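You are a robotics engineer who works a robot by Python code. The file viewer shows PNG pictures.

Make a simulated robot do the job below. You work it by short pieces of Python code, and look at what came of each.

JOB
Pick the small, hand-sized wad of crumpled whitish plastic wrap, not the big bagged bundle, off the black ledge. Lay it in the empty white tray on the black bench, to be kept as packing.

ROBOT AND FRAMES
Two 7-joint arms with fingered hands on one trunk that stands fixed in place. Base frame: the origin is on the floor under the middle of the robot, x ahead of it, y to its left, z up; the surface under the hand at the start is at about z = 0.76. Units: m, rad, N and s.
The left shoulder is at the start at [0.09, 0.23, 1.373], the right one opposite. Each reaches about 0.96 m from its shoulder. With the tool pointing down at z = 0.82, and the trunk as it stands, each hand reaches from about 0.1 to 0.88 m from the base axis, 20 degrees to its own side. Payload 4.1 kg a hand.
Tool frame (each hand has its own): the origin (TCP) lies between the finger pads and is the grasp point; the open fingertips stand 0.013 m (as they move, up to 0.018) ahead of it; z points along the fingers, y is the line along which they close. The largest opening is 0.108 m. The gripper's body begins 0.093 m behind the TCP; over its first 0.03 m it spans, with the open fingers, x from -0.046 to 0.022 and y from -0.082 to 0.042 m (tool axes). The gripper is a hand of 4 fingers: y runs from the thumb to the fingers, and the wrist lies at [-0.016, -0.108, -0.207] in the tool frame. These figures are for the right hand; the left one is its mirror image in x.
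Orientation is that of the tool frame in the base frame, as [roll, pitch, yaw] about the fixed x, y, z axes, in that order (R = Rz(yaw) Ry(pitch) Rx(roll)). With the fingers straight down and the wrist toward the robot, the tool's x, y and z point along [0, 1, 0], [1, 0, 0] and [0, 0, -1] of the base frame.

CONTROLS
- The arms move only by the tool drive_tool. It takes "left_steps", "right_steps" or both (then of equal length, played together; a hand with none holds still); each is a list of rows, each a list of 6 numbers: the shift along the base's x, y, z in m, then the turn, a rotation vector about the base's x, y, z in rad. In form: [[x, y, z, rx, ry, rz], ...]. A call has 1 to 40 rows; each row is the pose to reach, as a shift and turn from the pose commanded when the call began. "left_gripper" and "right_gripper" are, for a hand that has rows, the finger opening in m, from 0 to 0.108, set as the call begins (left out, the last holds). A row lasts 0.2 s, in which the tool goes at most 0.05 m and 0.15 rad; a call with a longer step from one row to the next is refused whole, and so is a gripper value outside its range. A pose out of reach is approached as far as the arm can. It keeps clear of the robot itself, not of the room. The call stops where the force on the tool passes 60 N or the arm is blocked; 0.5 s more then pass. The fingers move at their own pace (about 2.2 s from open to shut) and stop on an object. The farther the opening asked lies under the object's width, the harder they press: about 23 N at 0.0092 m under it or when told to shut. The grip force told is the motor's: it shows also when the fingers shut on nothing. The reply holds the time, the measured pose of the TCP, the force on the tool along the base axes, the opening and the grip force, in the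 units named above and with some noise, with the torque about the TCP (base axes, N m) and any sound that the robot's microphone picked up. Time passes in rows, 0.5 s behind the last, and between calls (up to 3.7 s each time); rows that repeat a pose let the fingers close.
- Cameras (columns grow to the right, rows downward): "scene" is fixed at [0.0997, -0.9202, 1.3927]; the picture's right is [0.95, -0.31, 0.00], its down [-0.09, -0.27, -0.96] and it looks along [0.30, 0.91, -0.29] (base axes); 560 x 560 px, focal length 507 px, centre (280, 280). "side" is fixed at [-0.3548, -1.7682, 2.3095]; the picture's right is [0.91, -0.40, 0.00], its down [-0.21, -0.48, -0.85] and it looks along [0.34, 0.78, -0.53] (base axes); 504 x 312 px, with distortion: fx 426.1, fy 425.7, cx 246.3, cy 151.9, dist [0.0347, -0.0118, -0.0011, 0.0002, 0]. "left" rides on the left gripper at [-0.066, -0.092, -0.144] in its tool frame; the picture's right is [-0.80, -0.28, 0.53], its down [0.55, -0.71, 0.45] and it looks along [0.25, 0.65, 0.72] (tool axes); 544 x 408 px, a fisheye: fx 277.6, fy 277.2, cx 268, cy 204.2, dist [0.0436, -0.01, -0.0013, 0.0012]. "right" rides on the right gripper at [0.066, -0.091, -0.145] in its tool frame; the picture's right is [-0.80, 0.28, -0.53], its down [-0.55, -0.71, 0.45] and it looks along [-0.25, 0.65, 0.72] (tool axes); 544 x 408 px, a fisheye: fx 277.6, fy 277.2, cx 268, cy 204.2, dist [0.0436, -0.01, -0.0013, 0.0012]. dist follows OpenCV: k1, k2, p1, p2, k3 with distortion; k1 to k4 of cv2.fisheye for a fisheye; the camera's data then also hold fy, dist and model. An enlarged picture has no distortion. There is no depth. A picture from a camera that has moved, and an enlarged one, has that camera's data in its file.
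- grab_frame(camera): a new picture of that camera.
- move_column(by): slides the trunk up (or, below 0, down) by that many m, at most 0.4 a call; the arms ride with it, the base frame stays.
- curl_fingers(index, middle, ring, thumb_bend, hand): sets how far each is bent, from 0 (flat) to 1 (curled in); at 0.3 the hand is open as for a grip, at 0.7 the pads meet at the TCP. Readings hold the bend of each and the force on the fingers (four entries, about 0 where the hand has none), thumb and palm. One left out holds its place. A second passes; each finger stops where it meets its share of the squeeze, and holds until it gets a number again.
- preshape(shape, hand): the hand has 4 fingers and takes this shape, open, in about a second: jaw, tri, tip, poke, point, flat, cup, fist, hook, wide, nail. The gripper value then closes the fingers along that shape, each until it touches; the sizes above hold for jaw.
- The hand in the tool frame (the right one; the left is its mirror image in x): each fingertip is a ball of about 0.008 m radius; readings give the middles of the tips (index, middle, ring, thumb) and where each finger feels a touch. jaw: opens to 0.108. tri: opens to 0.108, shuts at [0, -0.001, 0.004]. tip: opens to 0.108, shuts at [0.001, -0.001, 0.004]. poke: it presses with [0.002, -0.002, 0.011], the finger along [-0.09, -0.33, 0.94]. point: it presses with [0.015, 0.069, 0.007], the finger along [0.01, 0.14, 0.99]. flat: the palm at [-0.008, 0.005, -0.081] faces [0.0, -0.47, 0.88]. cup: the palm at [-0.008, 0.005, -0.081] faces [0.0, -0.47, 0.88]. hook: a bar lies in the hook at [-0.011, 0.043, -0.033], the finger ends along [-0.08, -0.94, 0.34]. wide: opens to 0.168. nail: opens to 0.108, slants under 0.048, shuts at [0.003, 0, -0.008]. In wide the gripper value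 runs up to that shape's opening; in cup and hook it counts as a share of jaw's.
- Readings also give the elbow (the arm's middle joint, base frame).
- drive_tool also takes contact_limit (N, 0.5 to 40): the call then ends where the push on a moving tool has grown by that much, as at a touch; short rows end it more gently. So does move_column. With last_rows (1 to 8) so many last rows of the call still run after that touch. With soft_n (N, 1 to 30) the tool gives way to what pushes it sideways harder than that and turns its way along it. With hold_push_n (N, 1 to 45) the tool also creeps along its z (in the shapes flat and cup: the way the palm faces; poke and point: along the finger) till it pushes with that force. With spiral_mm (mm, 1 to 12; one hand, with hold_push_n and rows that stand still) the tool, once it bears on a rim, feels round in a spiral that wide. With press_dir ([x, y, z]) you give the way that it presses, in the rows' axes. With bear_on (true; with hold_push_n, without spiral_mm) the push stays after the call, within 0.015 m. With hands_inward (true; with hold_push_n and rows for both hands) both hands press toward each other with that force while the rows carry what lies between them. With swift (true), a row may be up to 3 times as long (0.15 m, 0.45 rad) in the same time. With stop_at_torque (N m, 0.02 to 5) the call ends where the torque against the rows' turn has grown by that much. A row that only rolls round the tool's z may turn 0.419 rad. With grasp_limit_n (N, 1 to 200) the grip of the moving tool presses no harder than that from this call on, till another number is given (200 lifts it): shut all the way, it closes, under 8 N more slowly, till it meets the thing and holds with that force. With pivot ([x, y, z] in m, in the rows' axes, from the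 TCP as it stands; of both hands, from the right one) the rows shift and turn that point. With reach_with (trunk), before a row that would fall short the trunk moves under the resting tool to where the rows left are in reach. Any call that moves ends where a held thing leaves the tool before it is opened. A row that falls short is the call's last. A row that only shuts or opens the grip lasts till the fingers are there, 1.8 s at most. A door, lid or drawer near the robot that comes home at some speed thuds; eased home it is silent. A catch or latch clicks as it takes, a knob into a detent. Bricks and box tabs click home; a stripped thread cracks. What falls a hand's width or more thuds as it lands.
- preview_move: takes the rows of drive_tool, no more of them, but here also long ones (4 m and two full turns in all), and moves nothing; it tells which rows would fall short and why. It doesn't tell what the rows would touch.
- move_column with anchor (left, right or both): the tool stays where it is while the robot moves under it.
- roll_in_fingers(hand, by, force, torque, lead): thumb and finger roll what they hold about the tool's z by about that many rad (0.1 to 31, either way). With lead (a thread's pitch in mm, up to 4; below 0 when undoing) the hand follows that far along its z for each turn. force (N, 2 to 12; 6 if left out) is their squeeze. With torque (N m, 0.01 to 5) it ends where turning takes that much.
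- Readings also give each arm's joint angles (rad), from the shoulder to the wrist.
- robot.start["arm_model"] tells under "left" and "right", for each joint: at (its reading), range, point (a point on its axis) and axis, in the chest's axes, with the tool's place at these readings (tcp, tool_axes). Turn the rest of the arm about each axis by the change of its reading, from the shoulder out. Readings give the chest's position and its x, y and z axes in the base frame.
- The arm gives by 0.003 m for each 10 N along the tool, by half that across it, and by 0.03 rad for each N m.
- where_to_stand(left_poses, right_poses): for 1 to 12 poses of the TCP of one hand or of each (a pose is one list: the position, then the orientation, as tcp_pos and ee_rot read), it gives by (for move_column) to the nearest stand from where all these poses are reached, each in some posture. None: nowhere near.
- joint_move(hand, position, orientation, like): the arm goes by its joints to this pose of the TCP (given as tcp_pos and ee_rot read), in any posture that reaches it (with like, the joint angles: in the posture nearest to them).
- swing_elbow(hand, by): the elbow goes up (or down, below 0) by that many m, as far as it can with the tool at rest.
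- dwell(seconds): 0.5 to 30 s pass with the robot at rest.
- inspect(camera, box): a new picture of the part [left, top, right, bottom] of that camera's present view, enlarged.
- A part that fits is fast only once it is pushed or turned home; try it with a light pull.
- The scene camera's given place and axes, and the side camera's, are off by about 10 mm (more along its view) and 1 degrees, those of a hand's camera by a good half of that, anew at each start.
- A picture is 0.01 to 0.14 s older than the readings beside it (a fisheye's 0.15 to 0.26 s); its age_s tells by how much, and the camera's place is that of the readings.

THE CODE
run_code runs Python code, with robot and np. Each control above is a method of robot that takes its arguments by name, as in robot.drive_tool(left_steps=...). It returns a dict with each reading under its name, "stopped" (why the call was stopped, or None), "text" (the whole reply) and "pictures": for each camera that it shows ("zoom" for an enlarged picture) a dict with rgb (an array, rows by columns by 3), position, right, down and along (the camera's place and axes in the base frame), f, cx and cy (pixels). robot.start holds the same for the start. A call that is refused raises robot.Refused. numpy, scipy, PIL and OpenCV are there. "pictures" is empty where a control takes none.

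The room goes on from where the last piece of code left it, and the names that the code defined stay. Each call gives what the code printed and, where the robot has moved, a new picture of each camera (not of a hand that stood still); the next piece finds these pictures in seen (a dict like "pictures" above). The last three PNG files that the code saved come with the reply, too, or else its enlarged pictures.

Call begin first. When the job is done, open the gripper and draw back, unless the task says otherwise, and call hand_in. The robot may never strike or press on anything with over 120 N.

Request:
begin()

```text
The code runs in /workdir/runs/start0.
time_s: 0.0
left_tcp_pos: [0.4416, 0.2094, 1.5141]
left_ee_rot: [-3.14, 0.0, 1.572]
left_ft_force: [-0.2, -0.4, -0.4]
left_torque: [0.02, -0.01, 0.0]
left_opening: 0.1074
left_gripper_force: 0.1
left_shape: jaw
left_bend: [0.3, 0.3, 0.3, 0.3]
left_finger forces: [0.1, 0.0, 0.1, 0.0, 0.0, 0.1]
left_fingertips: [[-0.0098, 0.0611, 0.0041], [0.0102, 0.0612, 0.0043], [0.0289, 0.0618, -0.0002], [0.0073, -0.0608, 0.0019]]
left_joint angles: [1.998, 1.379, -0.948, 1.868, -1.384, 1.826, -2.142]
left_elbow: [0.2668, 0.5101, 1.5662]
right_tcp_pos: [0.3159, -0.1212, 1.4891]
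right_ee_rot: [-3.141, 0.001, 1.571]
right_ft_force: [-0.8, 0.2, -0.1]
right_torque: [0.01, 0.02, -0.01]
right_opening: 0.1078
right_gripper_force: 0.0
right_shape: jaw
right_bend: [0.3, 0.3, 0.3, 0.3]
right_finger forces: [0.0, 0.1, 0.0, 0.0, 0.0, 0.1]
right_fingertips: [[0.0092, 0.0615, 0.0037], [-0.0102, 0.0622, 0.0046], [-0.0278, 0.0621, -0.0007], [-0.0067, -0.0611, 0.0014]]
right_joint angles: [2.142, 1.159, -0.831, 2.117, -1.187, 1.932, -1.595]
right_elbow: [0.3016, -0.4432, 1.6112]
trunk travel left (down, up): [-0.85, 0.09]
chest position: [0.0032, 0.0021, 1.3432]
chest axes: [[1.0, -0.0002, -0.0029], [0.0002, 1.0, -0.0004], [0.0029, 0.0004, 1.0]]
at 0 s; pictures: scene, right, left, side
```

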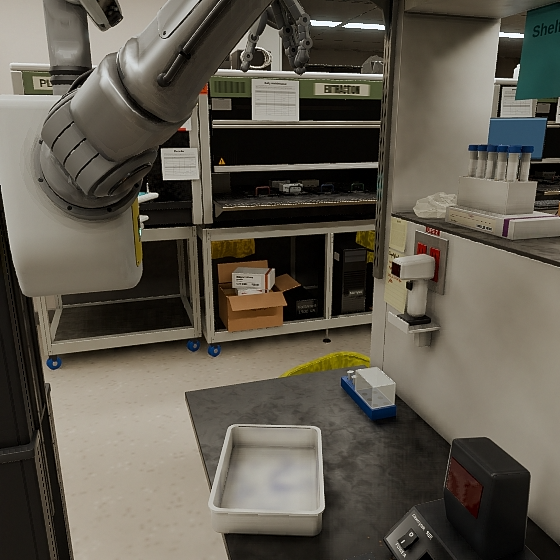

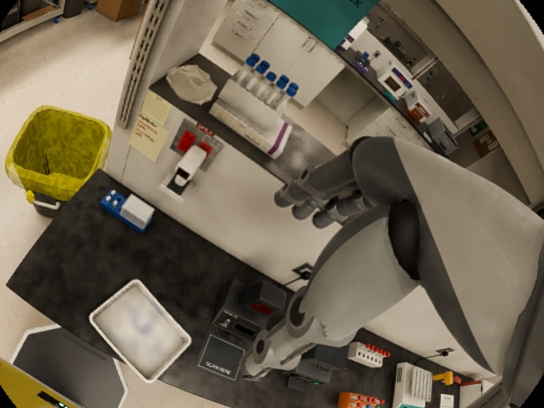

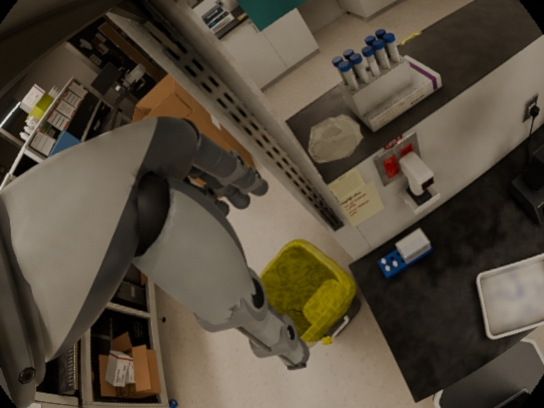

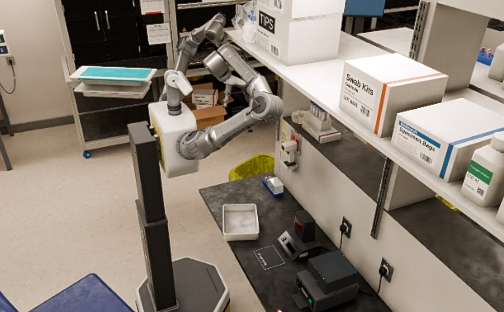

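```python
import json
from PIL import Image
print(robot.start.keys())
for k,v in robot.start['pictures'].items():
    print(k,{a:b for a,b in v.items() if a!='rgb'})
print(robot.start['arm_model'])
r1=robot.inspect(camera='scene',box=[360,120,560,320])
r2=robot.inspect(camera='left',box=[260,60,420,220])
r3=robot.inspect(camera='right',box=[130,20,310,200])
for r in (r1,r2,r3): print({a:b for a,b in r['pictures']['zoom'].items() if a!='rgb'}, r['pictures']['zoom']['rgb'].shape)
```

```text
dict_keys(['stopped', 'text', 'time_s', 'left_tcp_pos', 'left_ee_rot', 'left_ft_force', 'left_torque', 'left_opening', 'left_gripper_force', 'left_shape', 'left_bend', 'left_finger forces', 'left_fingertips', 'left_joint angles', 'left_elbow', 'right_tcp_pos', 'right_ee_rot', 'right_ft_force', 'right_torque', 'right_opening', 'right_gripper_force', 'right_shape', 'right_bend', 'right_finger forces', 'right_fingertips', 'right_joint angles', 'right_elbow', 'trunk travel left (down, up)', 'chest position', 'chest axes', 'pictures', 'arm_model'])
scene {'position': array([ 0.0997, -0.9202,  1.3927]), 'right': array([ 0.9507, -0.31  ,  0.    ]), 'down': array([-0.0887, -0.2722, -0.9581]), 'along': array([ 0.297 ,  0.9109, -0.2863]), 'f': 506.7, 'cx': 280.0, 'cy': 280.0, 'age_s': 0.108}
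right {'position': array([ 0.2235, -0.0563,  1.6353]), 'right': array([ 0.2838, -0.799 ,  0.5302]), 'down': array([-0.7076, -0.5476, -0.4465]), 'along': array([ 0.6471, -0.2485, -0.7207]), 'f': 277.6, 'cx': 268.0, 'cy': 204.2, 'fy': 277.2, 'dist': array([ 0.0436, -0.01  , -0.0013,  0.0012]), 'model': 'fisheye', 'age_s': 0.229}
left {'position': array([0.3496, 0.1433, 1.6593]), 'right': array([-0.2827, -0.7991, -0.5307]), 'down': array([-0.707 ,  0.5475, -0.4478]), 'along': array([ 0.6483,  0.2485, -0.7197]), 'f': 277.6, 'cx': 268.0, 'cy': 204.2, 'fy': 277.2, 'dist': array([ 0.0436, -0.01  , -0.0013,  0.0012]), 'model': 'fisheye', 'age_s': 0.253}
side {'position': array([-0.3548, -1.7682,  2.3095]), 'right': array([ 0.9146, -0.4044,  0.    ]), 'down': array([-0.2131, -0.482 , -0.8498]), 'along': array([ 0.3437,  0.7772, -0.527 ]), 'f': 426.1, 'cx': 246.3, 'cy': 151.9, 'fy': 425.7, 'dist': array([ 0.0347, -0.0118, -0.0011,  0.0002,  0.    ]), 'model': 'radial', 'age_s': 0.094}
{'left': {'at': [1.99893, 1.37829, -0.94736, 1.86698, -1.38387, 1.82544, -2.14117], 'range': [[-1.15192, 2.96706], [-0.40143, 2.56563], [-2.56563, 2.56563], [0.03491, 2.51327], [-2.86234, 2.86234], [-2.00713, 2.00713], [-3.00197, 3.00197]], 'point': [[0.0661, 0.1651, 0.0006], [0.0858, 0.2296, 0.03], [0.135, 0.3196, 0.0817], [0.2628, 0.5103, 0.2236], [0.3073, 0.4424, 0.2981], [0.3228, 0.2244, 0.3811], [0.3561, 0.2244, 0.3374]], 'axis': [[0.0009, -0.9552, -0.2959], [-0.4177, -0.2692, 0.8678], [-0.4289, -0.7836, -0.4495], [0.8068, -0.1083, -0.5809], [-0.2636, 0.8139, -0.5178], [0.6695, 0.5408, 0.5092], [-0.6057, 0.0006, 0.7957]], 'slides': [False, False, False, False, False, False, False], 'tcp': [0.4321, 0.208, 0.1747], 'tool_axes': [[-0.0004, 1.0, -0.0011], [1.0, 0.0004, 0.0048], [0.0048, -0.0011, -1.0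]]}, 'right': {'at': [2.14117, 1.15803, -0.83113, 2.11708, -1.18613, 1.93208, -1.59471], 'range': [[-1.15192, 2.96706], [-0.40143, 2.56563], [-2.56563, 2.56563], [0.03491, 2.51327], [-2.86234, 2.86234], [-2.00713, 2.00713], [-3.00197, 3.00197]], 'point': [[0.0661, -0.1662, 0.0004], [0.0843, -0.2299, 0.0325], [0.1473, -0.301, 0.097], [0.2976, -0.4442, 0.2694], [0.2934, -0.3503, 0.3271], [0.1976, -0.1388, 0.3541], [0.2309, -0.1388, 0.3103]], 'axis': [[-0.0009, -0.9555, 0.2951], [0.5424, -0.2484, -0.8026], [0.5487, -0.6187, 0.5623], [-0.8295, -0.3189, 0.4585], [-0.1959, 0.9349, 0.2959], [-0.7961, 0.0246, -0.6047], [0.6049, 0.0007, -0.7963]], 'slides': [False, False, False, False, False, False, False], 'tcp': [0.3066, -0.1224, 0.1476], 'tool_axes': [[0.0001, 1.0, 0.001], [1.0, -0.0001, 0.0038], [0.0038, 0.001, -1.0]]}}
{'position': array([ 0.0997, -0.9202,  1.3927]), 'right': array([ 0.9507, -0.31  ,  0.    ]), 'down': array([-0.0887, -0.2722, -0.9581]), 'along': array([ 0.297 ,  0.9109, -0.2863]), 'f': 1418.7, 'cx': -224.0, 'cy': 448.0, 'age_s': 0.108} (560, 560, 3)
{'position': array([0.3496, 0.1433, 1.6593]), 'right': array([-0.2827, -0.7991, -0.5307]), 'down': array([-0.707 ,  0.5475, -0.4478]), 'along': array([ 0.6483,  0.2485, -0.7197]), 'f': 784.6, 'cx': 24.4, 'cy': 493.9, 'age_s': 0.253} (544, 544, 3)
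{'position': array([ 0.2235, -0.0563,  1.6353]), 'right': array([ 0.2838, -0.799 ,  0.5302]), 'down': array([-0.7076, -0.5476, -0.4465]), 'along': array([ 0.6471, -0.2485, -0.7207]), 'f': 658.6, 'cx': 421.3, 'cy': 554.0, 'age_s': 0.229} (544, 544, 3)
at 0 s; pictures: 002_zoom.png, 003_zoom.png, 004_zoom.png
```

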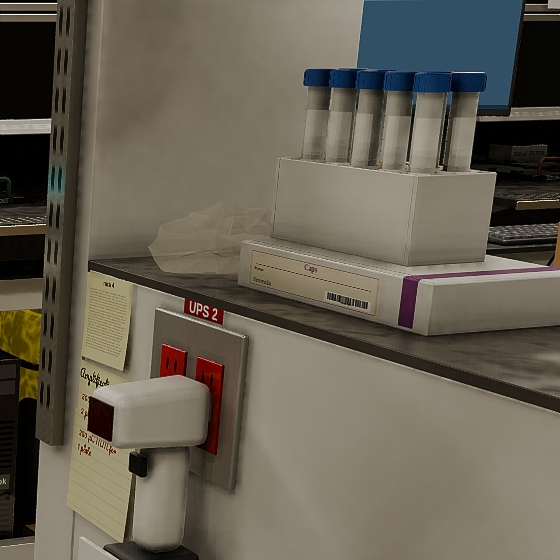

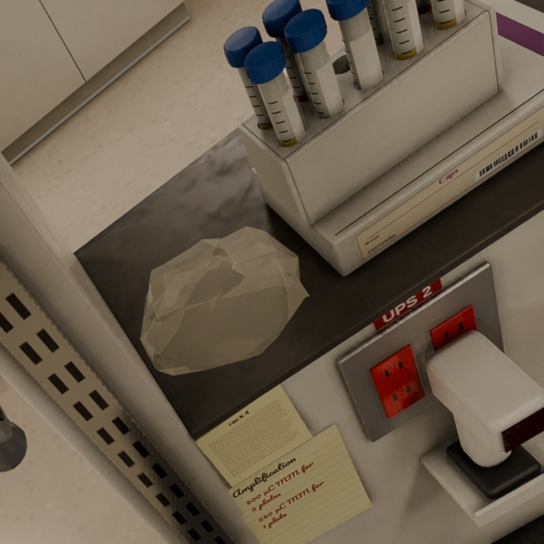

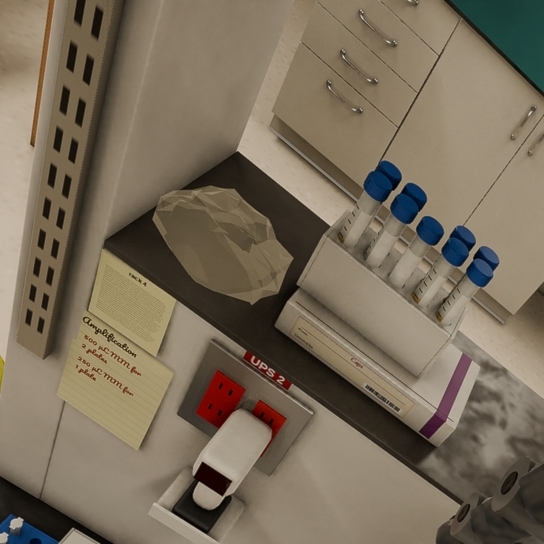

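```python
import cv2
from scipy.spatial.transform import Rotation as Rot
np.set_printoptions(precision=4,suppress=True)
def ray(p,u,v):
    m=p.get('model')
    K=np.array([[p['f'],0,p['cx']],[0,p.get('fy',p['f']),p['cy']],[0,0,1.]])
    pt=np.array([[[u,v]]],float)
    if m=='fisheye': x,y=cv2.fisheye.undistortPoints(pt,K,np.array(p['dist']))[0,0]
    elif m=='radial': x,y=cv2.undistortPoints(pt,K,np.array(p['dist']))[0,0]
    else: x,y=(u-p['cx'])/p['f'],(v-p['cy'])/p.get('fy',p['f'])
    d=x*p['right']+y*p['down']+p['along']
    return np.array(p['position']),d/np.linalg.norm(d)
def tri(*obs):
    A=np.zeros((3,3));b=np.zeros(3);rs=[ray(*o) for o in obs]
    for o,d in rs:
        M=np.eye(3)-np.outer(d,d);A+=M;b+=M@o
    X=np.linalg.solve(A,b)
    return X,[round(float(np.linalg.norm(np.cross(X-o,d))),4) for o,d in rs]
def onz(p,u,v,z):
    o,d=ray(p,u,v);return o+d*(z-o[2])/d[2]
def proj(p,X):
    X=np.atleast_2d(X)-p['position']
    c=np.stack([X@p['right'],X@p['down'],X@p['along']],1)
    K=np.array([[p['f'],0,p['cx']],[0,p.get('fy',p['f']),p['cy']],[0,0,1.]])
    m=p.get('model')
    if m=='fisheye':
        r=np.hypot(c[:,0],c[:,1]);th=np.arctan2(r,c[:,2]);k=p['dist']
        td=th*(1+k[0]*th**2+k[1]*th**4+k[2]*th**6+k[3]*th**8)
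        return np.stack([K[0,0]*td*c[:,0]/r+K[0,2],K[1,1]*td*c[:,1]/r+K[1,2]],1)
    if m=='radial': return cv2.projectPoints(c,np.zeros(3),np.zeros(3),K,np.array(p['dist']))[0][:,0]
    return np.stack([K[0,0]*c[:,0]/c[:,2]+K[0,2],K[1,1]*c[:,1]/c[:,2]+K[1,2]],1)
S,L,Rr=[r['pictures']['zoom'] for r in (r1,r2,r3)]
print('ledge front-left',tri((S,89,260),(L,193,438),(Rr,104,243)))
print('ledge back-left',tri((L,75,253),(Rr,238,151)))
print('box front-left bottom',tri((S,238,285),(L,345,277),(Rr,276,325)))
print('box front-left top',tri((S,242,241),(L,334,243),(Rr,298,289)))
print('wad right tip',tri((L,309,295),(Rr,252,304)))
print('wad mid',tri((S,215,240),(L,222,300),(Rr,224,243)))
print('rack top fl',tri((S,279,158),(L,285,158),(Rr,325,236)))
print('cap',tri((S,318,70),(L,264,58),(Rr,378,181)))
P=robot.start['pictures']
print('tray')
for a,b,c in [((231,425),(136,280),(477,274)),((320,427),(192,340),None),((324,516),(149,383),None),((208,509),(89,318),(488,338))]:
    obs=[(P['scene'],*a),(P['right'],*b)]
    if c: obs.append((P['left'],*c))
    print(tri(*obs))
a=robot.inspect(camera='side',box=[180,0,380,200])
b=robot.inspect(camera='scene',box=[170,350,420,560])
c=robot.inspect(camera='scene',box=[360,0,560,200])
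```

```text
ledge front-left (array([0.7285, 0.1684, 1.1892]), [0.0137, 0.0048, 0.0119])
ledge back-left (array([0.961 , 0.1671, 1.2054]), [0.0078, 0.0078])
box front-left bottom (array([0.7735, 0.0138, 1.1916]), [0.011, 0.0048, 0.0098])
box front-left top (array([0.7765, 0.0133, 1.2298]), [0.0065, 0.008, 0.0072])
wad right tip (array([0.7523, 0.0445, 1.2094]), [0.0047, 0.0047])
wad mid (array([0.8044, 0.0943, 1.2131]), [0.0125, 0.0047, 0.013])
rack top fl (array([0.8026, 0.0154, 1.2882]), [0.0097, 0.0048, 0.0117])
cap (array([0.8181, 0.0008, 1.3523]), [0.0108, 0.0049, 0.0107])
tray
(array([ 0.3848, -0.048 ,  0.8385]), [0.1036, 0.0395, 0.0643])
(array([ 0.3599, -0.2551,  0.9269]), [0.0239, 0.0239])
(array([ 0.2815, -0.2602,  0.7889]), [0.1033, 0.1033])
(array([ 0.26  , -0.002 ,  0.6058]), [0.0268, 0.0303, 0.0249])
at 0 s; pictures: 005_zoom.png, 006_zoom.png, 007_zoom.png
```

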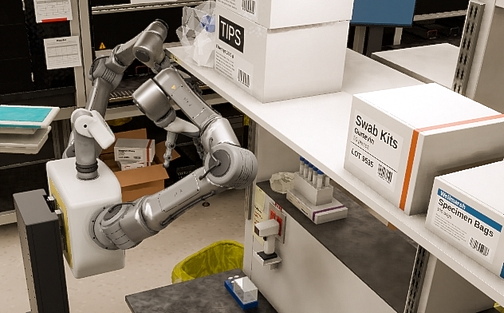

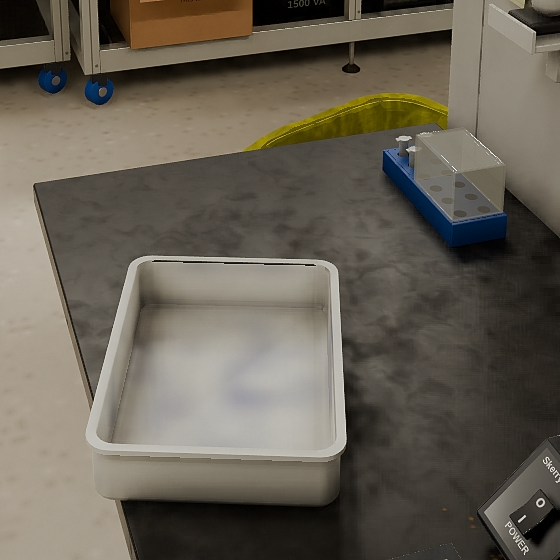

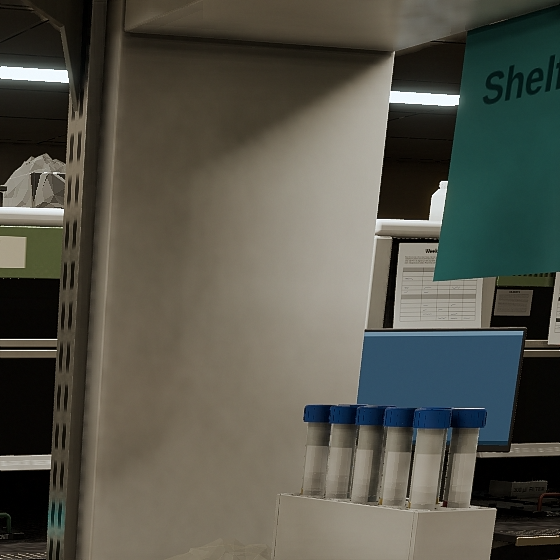

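```python
for n,pts in [('scene',[(231,425),(320,427),(324,516),(208,509)]),('right',[(136,280),(192,340),(149,383),(89,318)]),('left',[(477,274),(488,338)])]:
    for z in (0.81,0.83):
        print(n,z,[onz(P[n],*q,z) for q in pts])
print('bench corner',tri((P['scene'],185,392),(P['right'],7,285),(P['left'],416,402)))
print('bench corner',tri((P['scene'],370,366),(P['right'],102,170),(P['left'],350,266)))
C=c['pictures']['zoom']
def onx(p,u,v,x):
    o,d=ray(p,u,v);return o+d*(x-o[0])/d[0]
def ony(p,u,v,y):
    o,d=ray(p,u,v);return o+d*(y-o[1])/d[1]
print('post top',ony(C,125,33,0.168),ony(C,394,52,0.168), ony(S,89,260,0.168))
print('sign',tri((C,434,281),(P['left'],262,31)))
print('sign r',tri((C,434,281),(P['right'],268,0)))
A=a['pictures']['zoom']
for z in (1.65,1.7,1.75):
    print(z,onz(A,166,47,z),onz(A,503,290,z),onz(A,257,118,z))
def save(p,name,scale=2,marks=None):
    im=Image.fromarray(np.asarray(p['rgb']).astype('uint8'));im=im.resize((int(im.width*scale),int(im.height*scale)),Image.LANCZOS)
    if marks is not None:
        from PIL import ImageDraw
        d=ImageDraw.Draw(im)
        for u,v in proj(p,np.array(marks))*scale: d.ellipse([u-3,v-3,u+3,v+3],fill=(255,0,0))
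    im.save(name)
save(P['left'],'l.png');save(P['right'],'r.png');save(P['side'],'s.png')
```

```text
scene 0.81 [array([ 0.2865, -0.023 ,  0.81  ]), array([ 0.4573, -0.0863,  0.81  ]), array([ 0.3688, -0.3179,  0.81  ]), array([ 0.1984, -0.2463,  0.81  ])]
scene 0.83 [array([ 0.2801, -0.0538,  0.83  ]), array([ 0.4451, -0.115 ,  0.83  ]), array([ 0.3595, -0.3386,  0.83  ]), array([ 0.195 , -0.2694,  0.83  ])]
right 0.81 [array([ 0.4325, -0.0532,  0.81  ]), array([ 0.3552, -0.2792,  0.81  ]), array([ 0.1871, -0.2161,  0.81  ]), array([0.2671, 0.0071, 0.81  ])]
right 0.83 [array([ 0.4274, -0.0533,  0.83  ]), array([ 0.352 , -0.2738,  0.83  ]), array([ 0.188 , -0.2123,  0.83  ]), array([0.266 , 0.0056, 0.83  ])]
left 0.81 [array([ 0.453 , -0.0608,  0.81  ]), array([0.284, 0.007, 0.81 ])]
left 0.83 [array([ 0.4505, -0.056 ,  0.83  ]), array([0.2856, 0.0103, 0.83  ])]
bench corner (array([0.2176, 0.2676, 0.7446]), [0.0117, 0.0125, 0.0027])
bench corner (array([0.7328, 0.2642, 0.7319]), [0.0248, 0.0155, 0.0095])
post top [0.7422 0.168  1.6383] [0.9986 0.168  1.6398] [0.7419 0.168  1.1953]
sign (array([0.9849, 0.0764, 1.4498]), [0.0049, 0.0049])
sign r (array([0.987 , 0.0812, 1.4468]), [0.0084, 0.0084])
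1.65 [0.4741 0.391  1.65  ] [ 0.4689 -1.1522  1.65  ] [ 0.4538 -0.3145  1.65  ]
1.7 [0.4113 0.2273 1.7   ] [ 0.4065 -1.1989  1.7   ] [ 0.3925 -0.4247  1.7   ]
1.75 [0.3484 0.0636 1.75  ] [ 0.344  -1.2456  1.75  ] [ 0.3312 -0.5349  1.75  ]
at 0 s; pictures: l.png, r.png, s.png
```

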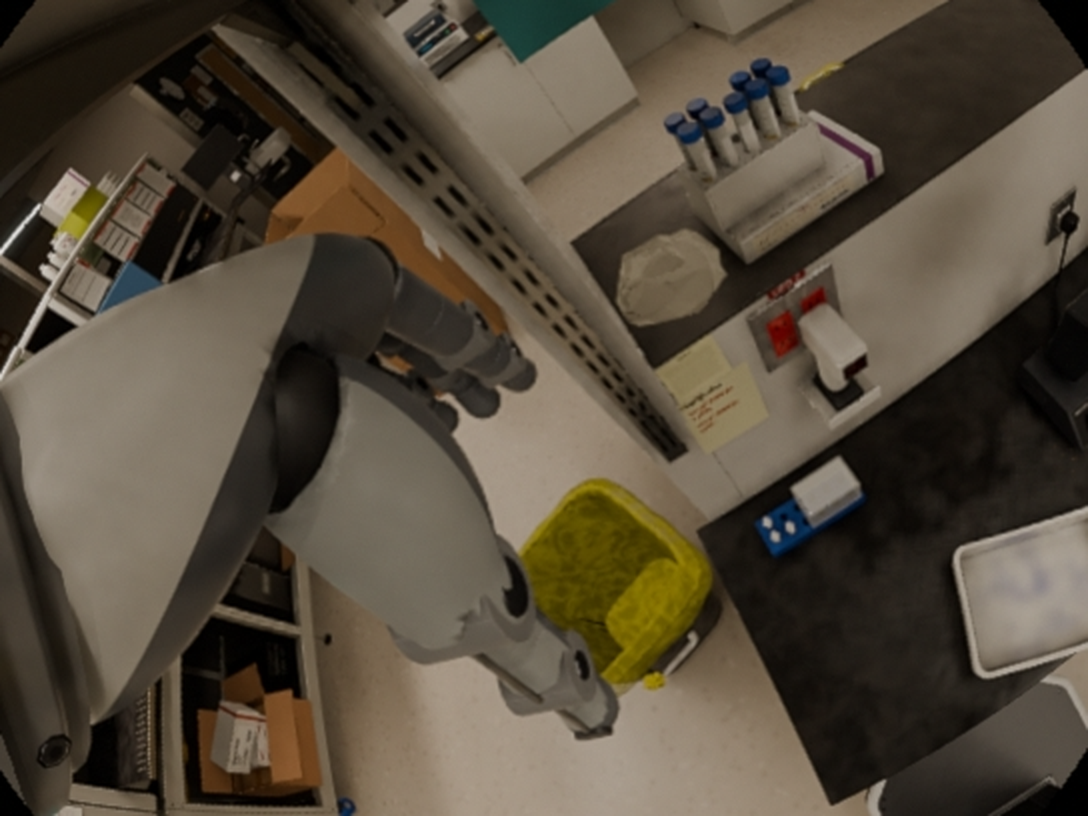

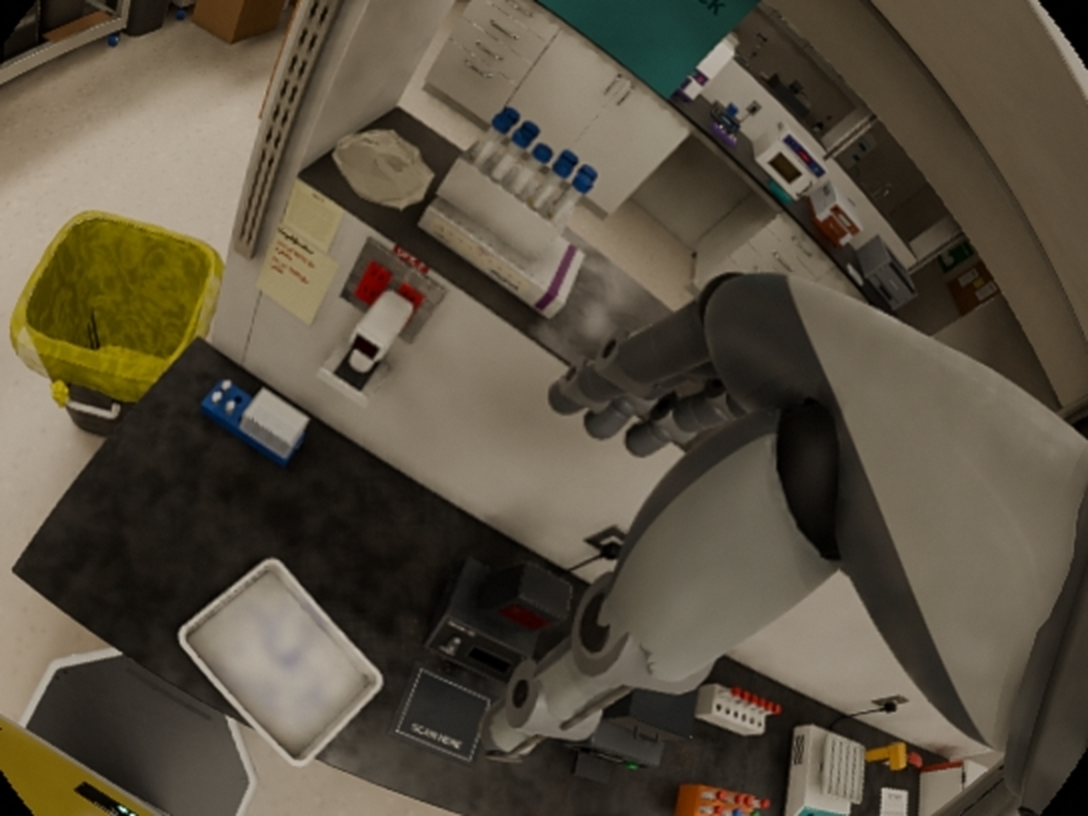

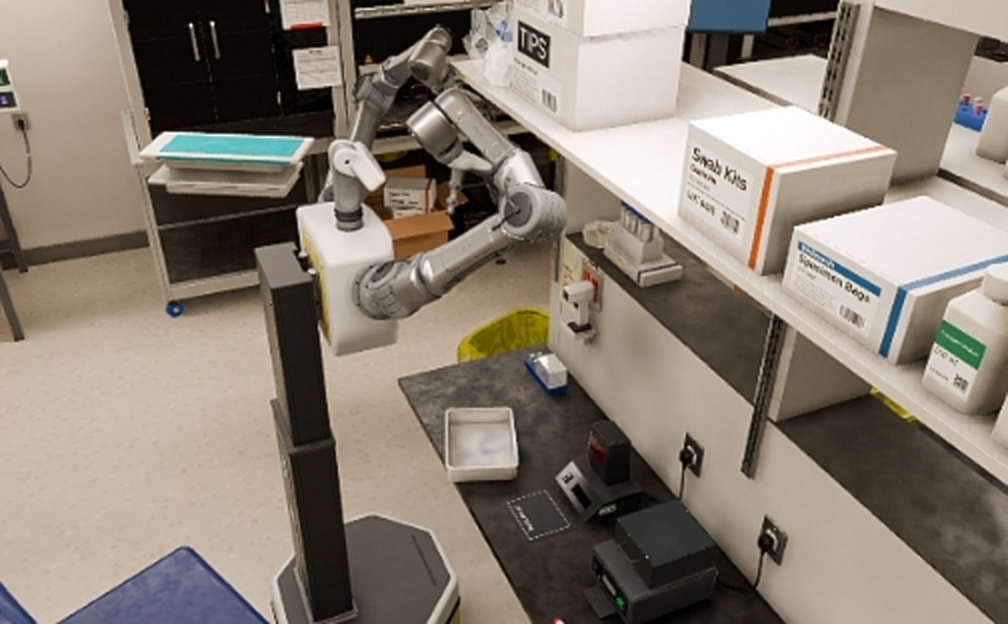

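```python
oL=[(140,337),(150,270),(205,239),(248,226),(298,256),(309,295),(260,354),(165,376)]
oR=[(152,215),(162,194),(210,186),(236,190),(270,222),(293,257),(279,293),(252,304),(200,284)]
print(np.array([onz(L,*q,1.215) for q in oL]))
print(np.array([onz(Rr,*q,1.215) for q in oR]))
print('top',[ony(S,u,v,0.10) for u,v in [(220,203),(148,247),(165,272)]])
print(robot.preview_move(left_steps=[[0,0,-0.15,0,0,0],[0.1,-0.11,-0.18,0,0,0],[0.36,-0.11,-0.18,0,0,0],[0.36,-0.11,-0.30,0,0,0],[0.36,-0.11,-0.18,0,0,0],[0.05,-0.11,-0.2,0,0,0],[-0.05,-0.2,-0.5,0,0,0],[-0.12,-0.35,-0.65,0,0,0],[-0.12,-0.35,-0.73,0,0,0]])['text'])
print(robot.preview_move(right_steps=[[0,0,-0.15,0,0,0],[0.2,0.2,-0.16,0,0,0],[0.485,0.21,-0.16,0,0,0],[0.485,0.21,-0.275,0,0,0],[0.485,0.21,-0.16,0,0,0],[0.15,0.2,-0.2,0,0,0],[0.05,0,-0.5,0,0,0],[0,-0.02,-0.70,0,0,0]])['text'])
```

```text
[[0.8188 0.1566 1.215 ]
 [0.8779 0.1199 1.215 ]
 [0.8683 0.071  1.215 ]
 [0.8503 0.0405 1.215 ]
 [0.7911 0.03   1.215 ]
 [0.7529 0.0431 1.215 ]
 [0.7329 0.0938 1.215 ]
 [0.768  0.157  1.215 ]]
[[0.7552 0.1576 1.215 ]
 [0.789  0.1678 1.215 ]
 [0.847  0.1494 1.215 ]
 [0.8699 0.1319 1.215 ]
 [0.8624 0.0874 1.215 ]
 [0.8384 0.0477 1.215 ]
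 [0.7765 0.0338 1.215 ]
 [0.7387 0.0444 1.215 ]
 [0.7178 0.0872 1.215 ]]
top [array([0.8224, 0.1   , 1.2495]), array([0.7564, 0.1   , 1.2158]), array([0.7746, 0.1   , 1.194 ])]
every row is in reach
left fingertips at the last pose, as now bent (base frame): [[0.38, -0.15, 0.782], [0.38, -0.131, 0.782], [0.381, -0.113, 0.786], [0.258, -0.134, 0.784]]
every row is in reach
right fingertips at the last pose, as now bent (base frame): [[0.375, -0.133, 0.785], [0.376, -0.152, 0.785], [0.376, -0.17, 0.789], [0.253, -0.149, 0.787]]
at 0 s; pictures: scene, side
```

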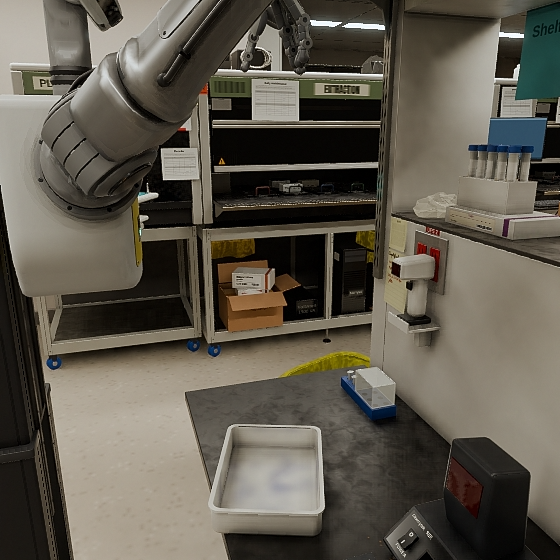

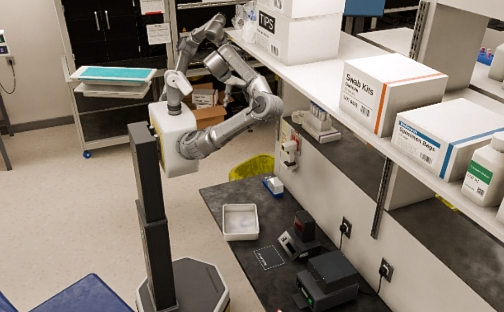

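```python
state={'r':robot.start}
def pose(h='left',r=None):
    r=r or state['r']
    return np.array(r[h+'_tcp_pos']),Rot.from_euler('xyz',r[h+'_ee_rot'])
cmd={h:pose(h) for h in('left','right')}
def rows_to(h,p,R=None,step=0.025,rstep=0.08,hold=0):
    p0,R0=cmd[h]
    R=R0 if R is None else R
    dp=np.array(p)-p0;rv=(R*R0.inv()).as_rotvec()
    n=int(max(1,np.ceil(np.linalg.norm(dp)/step),np.ceil(np.linalg.norm(rv)/rstep)))
    rows=[list(map(float,np.r_[dp,rv]*(i+1)/n)) for i in range(n)]
    return rows+[rows[-1]]*hold,R
def show(r,h='left'):
    print('stopped',r['stopped'],'| t',r['time_s'])
    for k in ['tcp_pos','ee_rot','ft_force','torque','opening','gripper_force','finger forces','elbow','joint angles']:
        print('  ',k,r.get(h+'_'+k))
    print('   chest',r.get('chest position'))
def go(h,p,R=None,step=0.025,rstep=0.08,hold=0,**kw):
    rows,R=rows_to(h,p,R,step,rstep,hold)
    r=robot.drive_tool(**{h+'_steps':rows},**kw)
    state['r']=r
    if r['stopped']: cmd[h]=pose(h,r)
    else: cmd[h]=(np.array(p,float),R)
    show(r,h);return r
R0=Rot.from_matrix(np.array([[0,1,0],[1,0,0],[0,0,-1.]]).T)
views=[]
r=go('left',[0.43,0.21,1.28],R0)
print(r['text'])
```

```text
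stopped None | t 3.2
   tcp_pos [0.4298, 0.2072, 1.2815]
   ee_rot [-3.14, 0.0, 1.572]
   ft_force [0.2, -0.5, -0.2]
   torque [0.01, -0.02, 0.02]
   opening 0.1074
   gripper_force 0.0
   finger forces [0.0, 0.0, 0.0, 0.1, 0.0, 0.0]
   elbow [0.2657, 0.5505, 1.4905]
   joint angles [1.641, 1.47, -1.061, 2.398, -1.665, 1.478, -1.796]
   chest [0.0039, -0.0005, 1.3444]
time_s: 3.2
left_tcp_pos: [0.4298, 0.2072, 1.2815]
left_ee_rot: [-3.14, 0.0, 1.572]
left_ft_force: [0.2, -0.5, -0.2]
left_torque: [0.01, -0.02, 0.02]
left_opening: 0.1074
left_gripper_force: 0.0
left_shape: jaw
left_bend: [0.3, 0.3, 0.3, 0.3]
left_finger forces: [0.0, 0.0, 0.0, 0.1, 0.0, 0.0]
left_fingertips: [[-0.0098, 0.0611, 0.0041], [0.0098, 0.0618, 0.0042], [0.0289, 0.0618, -0.0002], [0.0073, -0.0608, 0.0019]]
left_joint angles: [1.641, 1.47, -1.061, 2.398, -1.665, 1.478, -1.796]
left_elbow: [0.2657, 0.5505, 1.4905]
right_tcp_pos: [0.3157, -0.1212, 1.4891]
right_ee_rot: [-3.139, 0.001, 1.571]
right_ft_force: [0.3, -0.1, -0.3]
right_torque: [0.03, -0.02, -0.01]
right_opening: 0.1078
right_gripper_force: 0.1
right_shape: jaw
right_bend: [0.3, 0.3, 0.3, 0.3]
right_finger forces: [0.0, 0.0, 0.0, 0.0, 0.0, 0.0]
right_fingertips: [[0.0092, 0.0615, 0.0037], [-0.0102, 0.0622, 0.0046], [-0.0278, 0.0621, -0.0007], [-0.0067, -0.0611, 0.0014]]
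right_joint angles: [2.142, 1.157, -0.831, 2.114, -1.185, 1.934, -1.595]
right_elbow: [0.3029, -0.4429, 1.6087]
left joints allow a turn about the tool's z of: [0.873, -5.411]
the left wrist leant on something, up to 27 N
trunk travel left (down, up): [-0.85, 0.09]
chest position: [0.0039, -0.0005, 1.3444]
chest axes: [[1.0, 0.0, -0.0029], [0.0, 1.0, -0.0004], [0.0029, 0.0004, 1.0]]
at 3 s; pictures: scene, left, side
```

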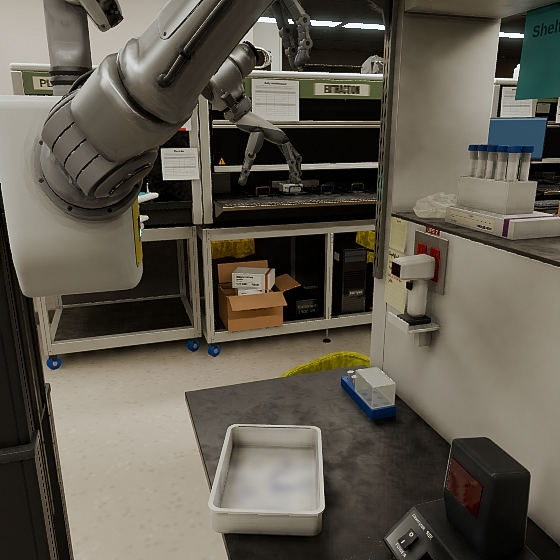

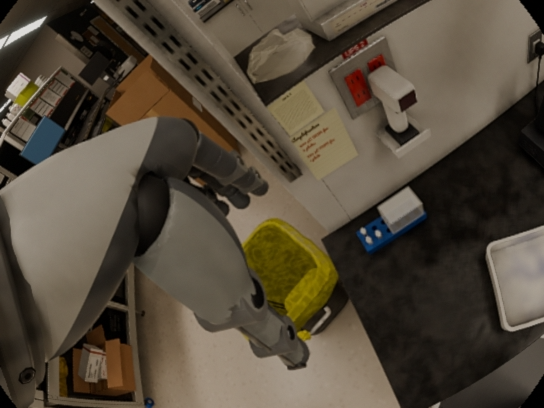

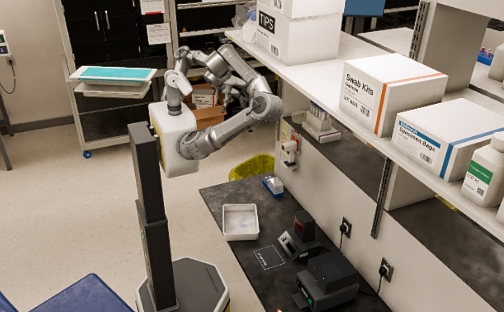

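```python
a2=robot.inspect(camera='side',box=[180,0,380,200])
d=np.abs(a2['pictures']['zoom']['rgb'].astype(int)-A['rgb'].astype(int)).sum(2)
Image.fromarray(np.vstack([A['rgb'],a2['pictures']['zoom']['rgb'],np.repeat(np.clip(d*2,0,255)[...,None],3,2)]).astype('uint8')).save('cmp.png')
z=robot.inspect(camera='left',box=[220,0,360,140]);L2=z['pictures']['zoom'];save(L2,'l2.png',1.5)
z=robot.inspect(camera='scene',box=[200,0,440,240]);S2=z['pictures']['zoom'];save(S2,'s2.png',1.5)
```

```text
at 3 s; pictures: cmp.png, l2.png, s2.png
```

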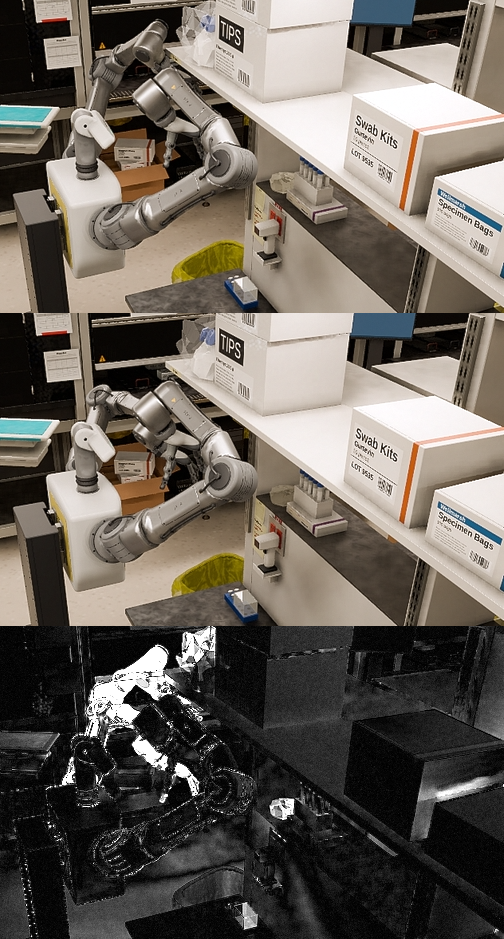

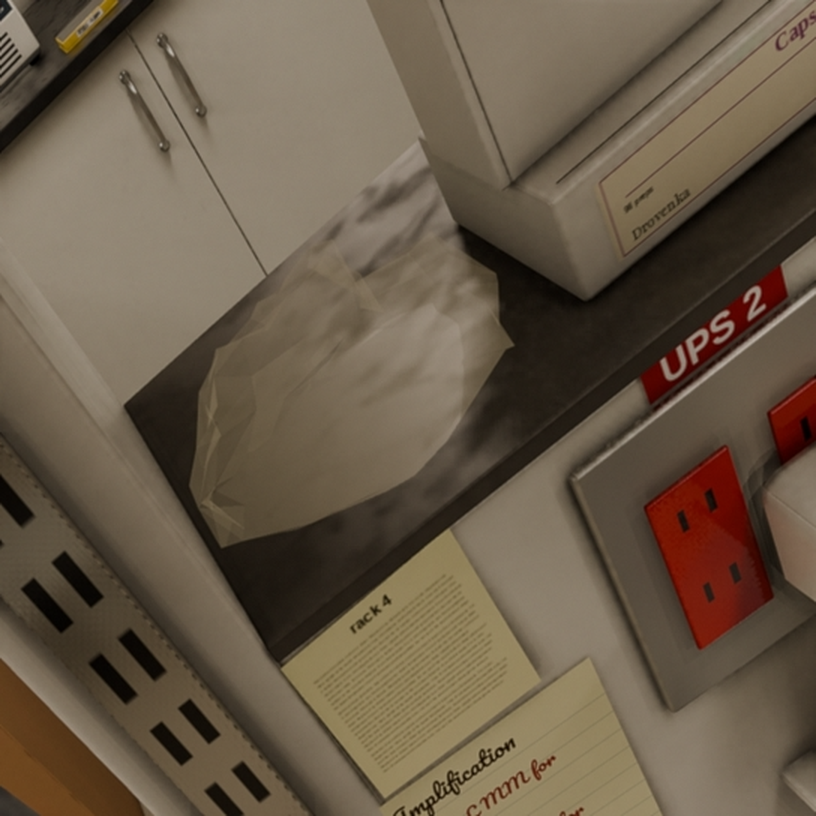

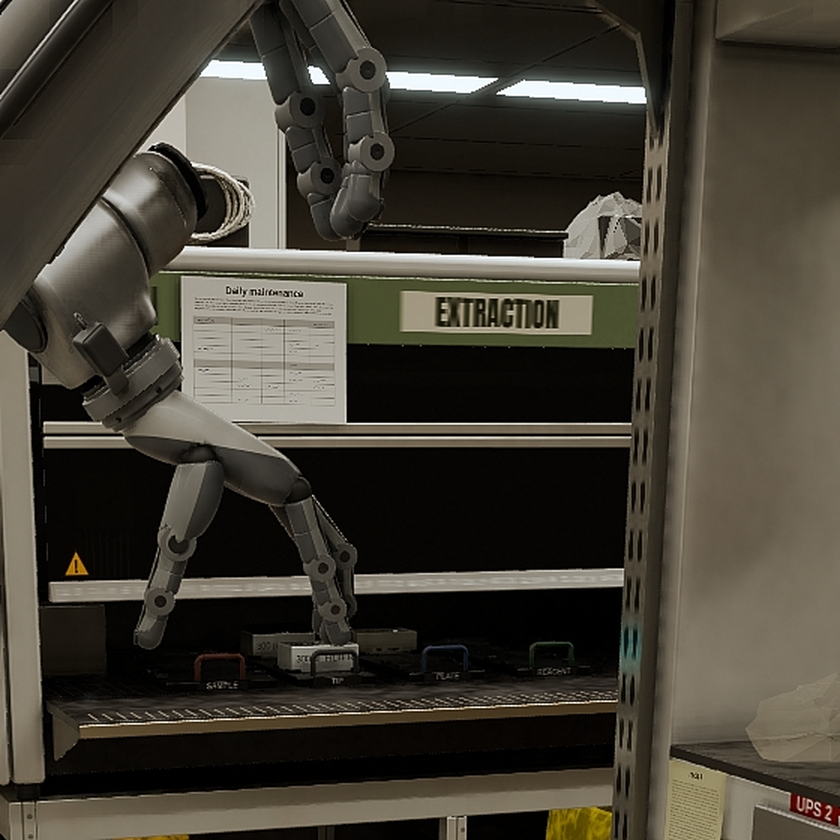

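```python
def go(h,p,R=None,step=0.025,rstep=0.08,hold=0,**kw):
    rows,R=rows_to(h,p,R,step,rstep,hold)
    r=robot.drive_tool(**{h+'_steps':rows},**kw)
    state['r']=r
    if r['stopped']: cmd[h]=pose(h,r)
    else: cmd[h]=(np.array(p,float),R)
    show(r,h)
    for l in r['text'].split('\n'):
        if not any(l.startswith(s) for s in('left_','right_','time_s','chest','trunk travel')): print('   >>',l)
    return r
def zoomat(cam,X,half,name,scale=1.5,marks=None):
    f=robot.grab_frame(camera=cam)['pictures'][cam]
    u,v=proj(f,np.array(X))[0];H,W=f['rgb'].shape[:2]
    u=min(max(u,half),W-half);v=min(max(v,half),H-half)
    z=robot.inspect(camera=cam,box=[int(u-half),int(v-half),int(u+half),int(v+half)])['pictures']['zoom']
    save(z,name,scale,marks);return z
r=go('left',[0.60,0.11,1.29],R0,hold=2)
W=np.array([0.80,0.095,1.215])
L3=zoomat('left',W,85,'l3.png')
```

```text
stopped None | t 5.5
   tcp_pos [0.5942, 0.1055, 1.2931]
   ee_rot [-3.14, 0.0, 1.572]
   ft_force [-0.2, -0.2, 0.0]
   torque [0.01, 0.0, 0.01]
   opening 0.1074
   gripper_force 0.1
   finger forces [0.1, 0.0, 0.1, 0.0, 0.1, 0.0]
   elbow [0.3949, 0.4422, 1.4808]
   joint angles [1.681, 1.031, -1.168, 1.859, -1.834, 1.485, -1.934]
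   chest [0.0039, 0.0012, 1.3433]
   >> left joints allow a turn about the tool's z of: [0.698, -5.411]
at 6 s; pictures: scene, left, side, l3.png
```

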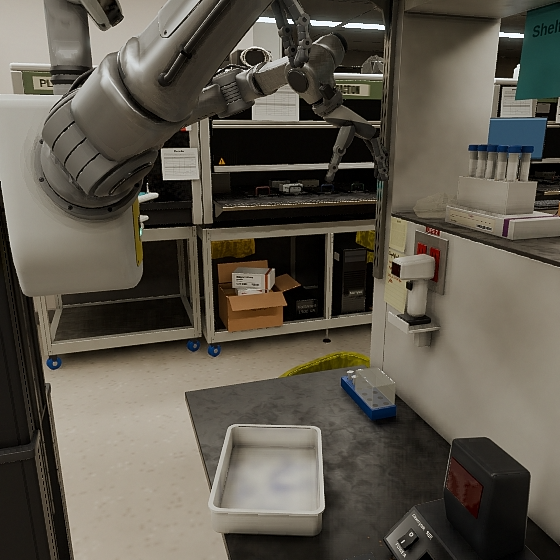

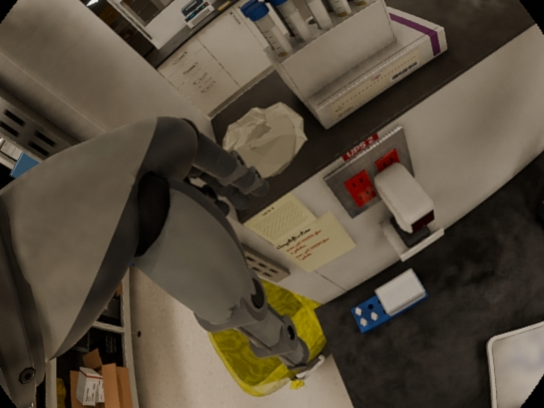

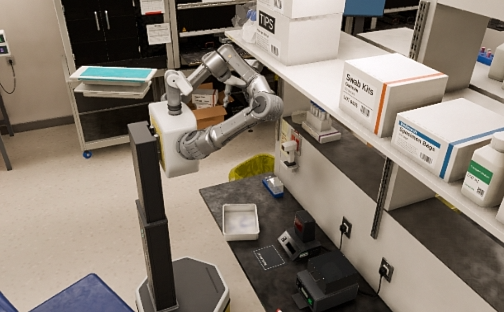

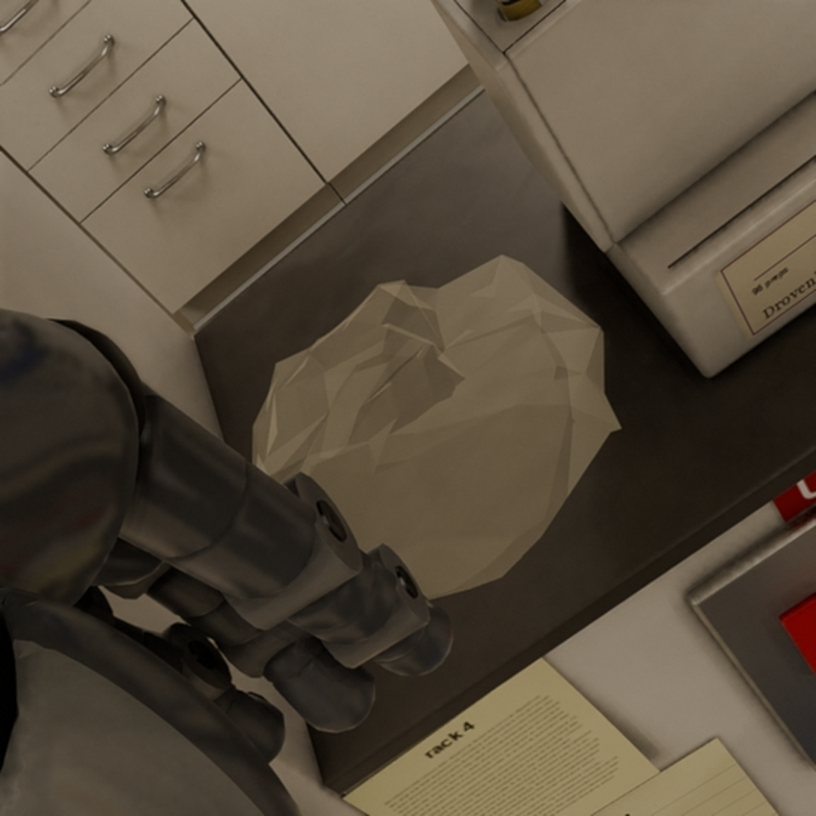

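```python
k=1/1.5
pts={'ledge fl':[(193,438),(278,662),(325,790)],
'ledge bl':[(75,253),(124,406),(194,335)],
'box flb':[(345,277),(586,300),(708,378)],
'rack flb':[(310,226),(505,190),(608,251)],
'wad rtip':[(309,295),(514,345),(621,429)],
'wad front':[(260,354),(417,474),(503,577)],
'wad ur':[(298,256),(496,275),(603,331)],
'wad br':[(248,226),(428,237),(502,255)],
'wad top':[(205,239),(330,240),(403,281)],
'wad bl':[(150,270),(217,349),(275,364)],
'wad lf':[(165,376),(222,547),None]}
X={}
for n,(p1,p2,p3) in pts.items():
    obs=[(L,*p1),(L2,p2[0]*k,p2[1]*k)]+([(L3,p3[0]*k,p3[1]*k)] if p3 else [])
    X[n],e=tri(*obs);print(n,X[n],e)
r=go('left',[0.66,0.11,1.335],R0,hold=2)
L4=zoomat('left',W,100,'l4.png',marks=list(X.values()))
S4=robot.inspect(camera='scene',box=[320,0,560,240])['pictures']['zoom'];save(S4,'s4.png',1.5)
```

```text
ledge fl [0.716  0.1645 1.1986] [0.0005, 0.0032, 0.0028]
ledge bl [0.9783 0.1642 1.2004] [0.0013, 0.0025, 0.0017]
box flb [0.7562 0.0142 1.2059] [0.0011, 0.0013, 0.0008]
rack flb [0.7845 0.0167 1.2392] [0.0001, 0.001, 0.0011]
wad rtip [0.7577 0.0407 1.2091] [0.0012, 0.0016, 0.0005]
wad front [0.7423 0.0907 1.2037] [0.0019, 0.0023, 0.0004]
wad ur [0.7881 0.0294 1.2171] [0.0013, 0.0015, 0.0005]
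wad br [0.8379 0.0388 1.2241] [0.0043, 0.0068, 0.0026]
wad top [0.8305 0.07   1.246 ] [0.0062, 0.0054, 0.0015]
wad bl [0.8497 0.1194 1.2384] [0.0018, 0.0026, 0.0009]
wad lf [0.7672 0.1567 1.2158] [0.0003, 0.0003]
stopped None | t 7.0
   tcp_pos [0.658, 0.109, 1.3356]
   ee_rot [-3.14, 0.0, 1.572]
   ft_force [0.2, -0.6, 0.2]
   torque [-0.02, 0.02, -0.03]
   opening 0.1077
   gripper_force 0.1
   finger forces [0.0, 0.1, 0.0, 0.1, 0.1, 0.1]
   elbow [0.4052, 0.4227, 1.4881]
   joint angles [1.723, 0.974, -1.157, 1.595, -1.805, 1.471, -2.136]
   chest [0.0056, 0.0004, 1.3435]
   >> left joints allow a turn about the tool's z of: [0.698, -2.269]
at 7 s; pictures: scene, left, side, l4.png, s4.png
```

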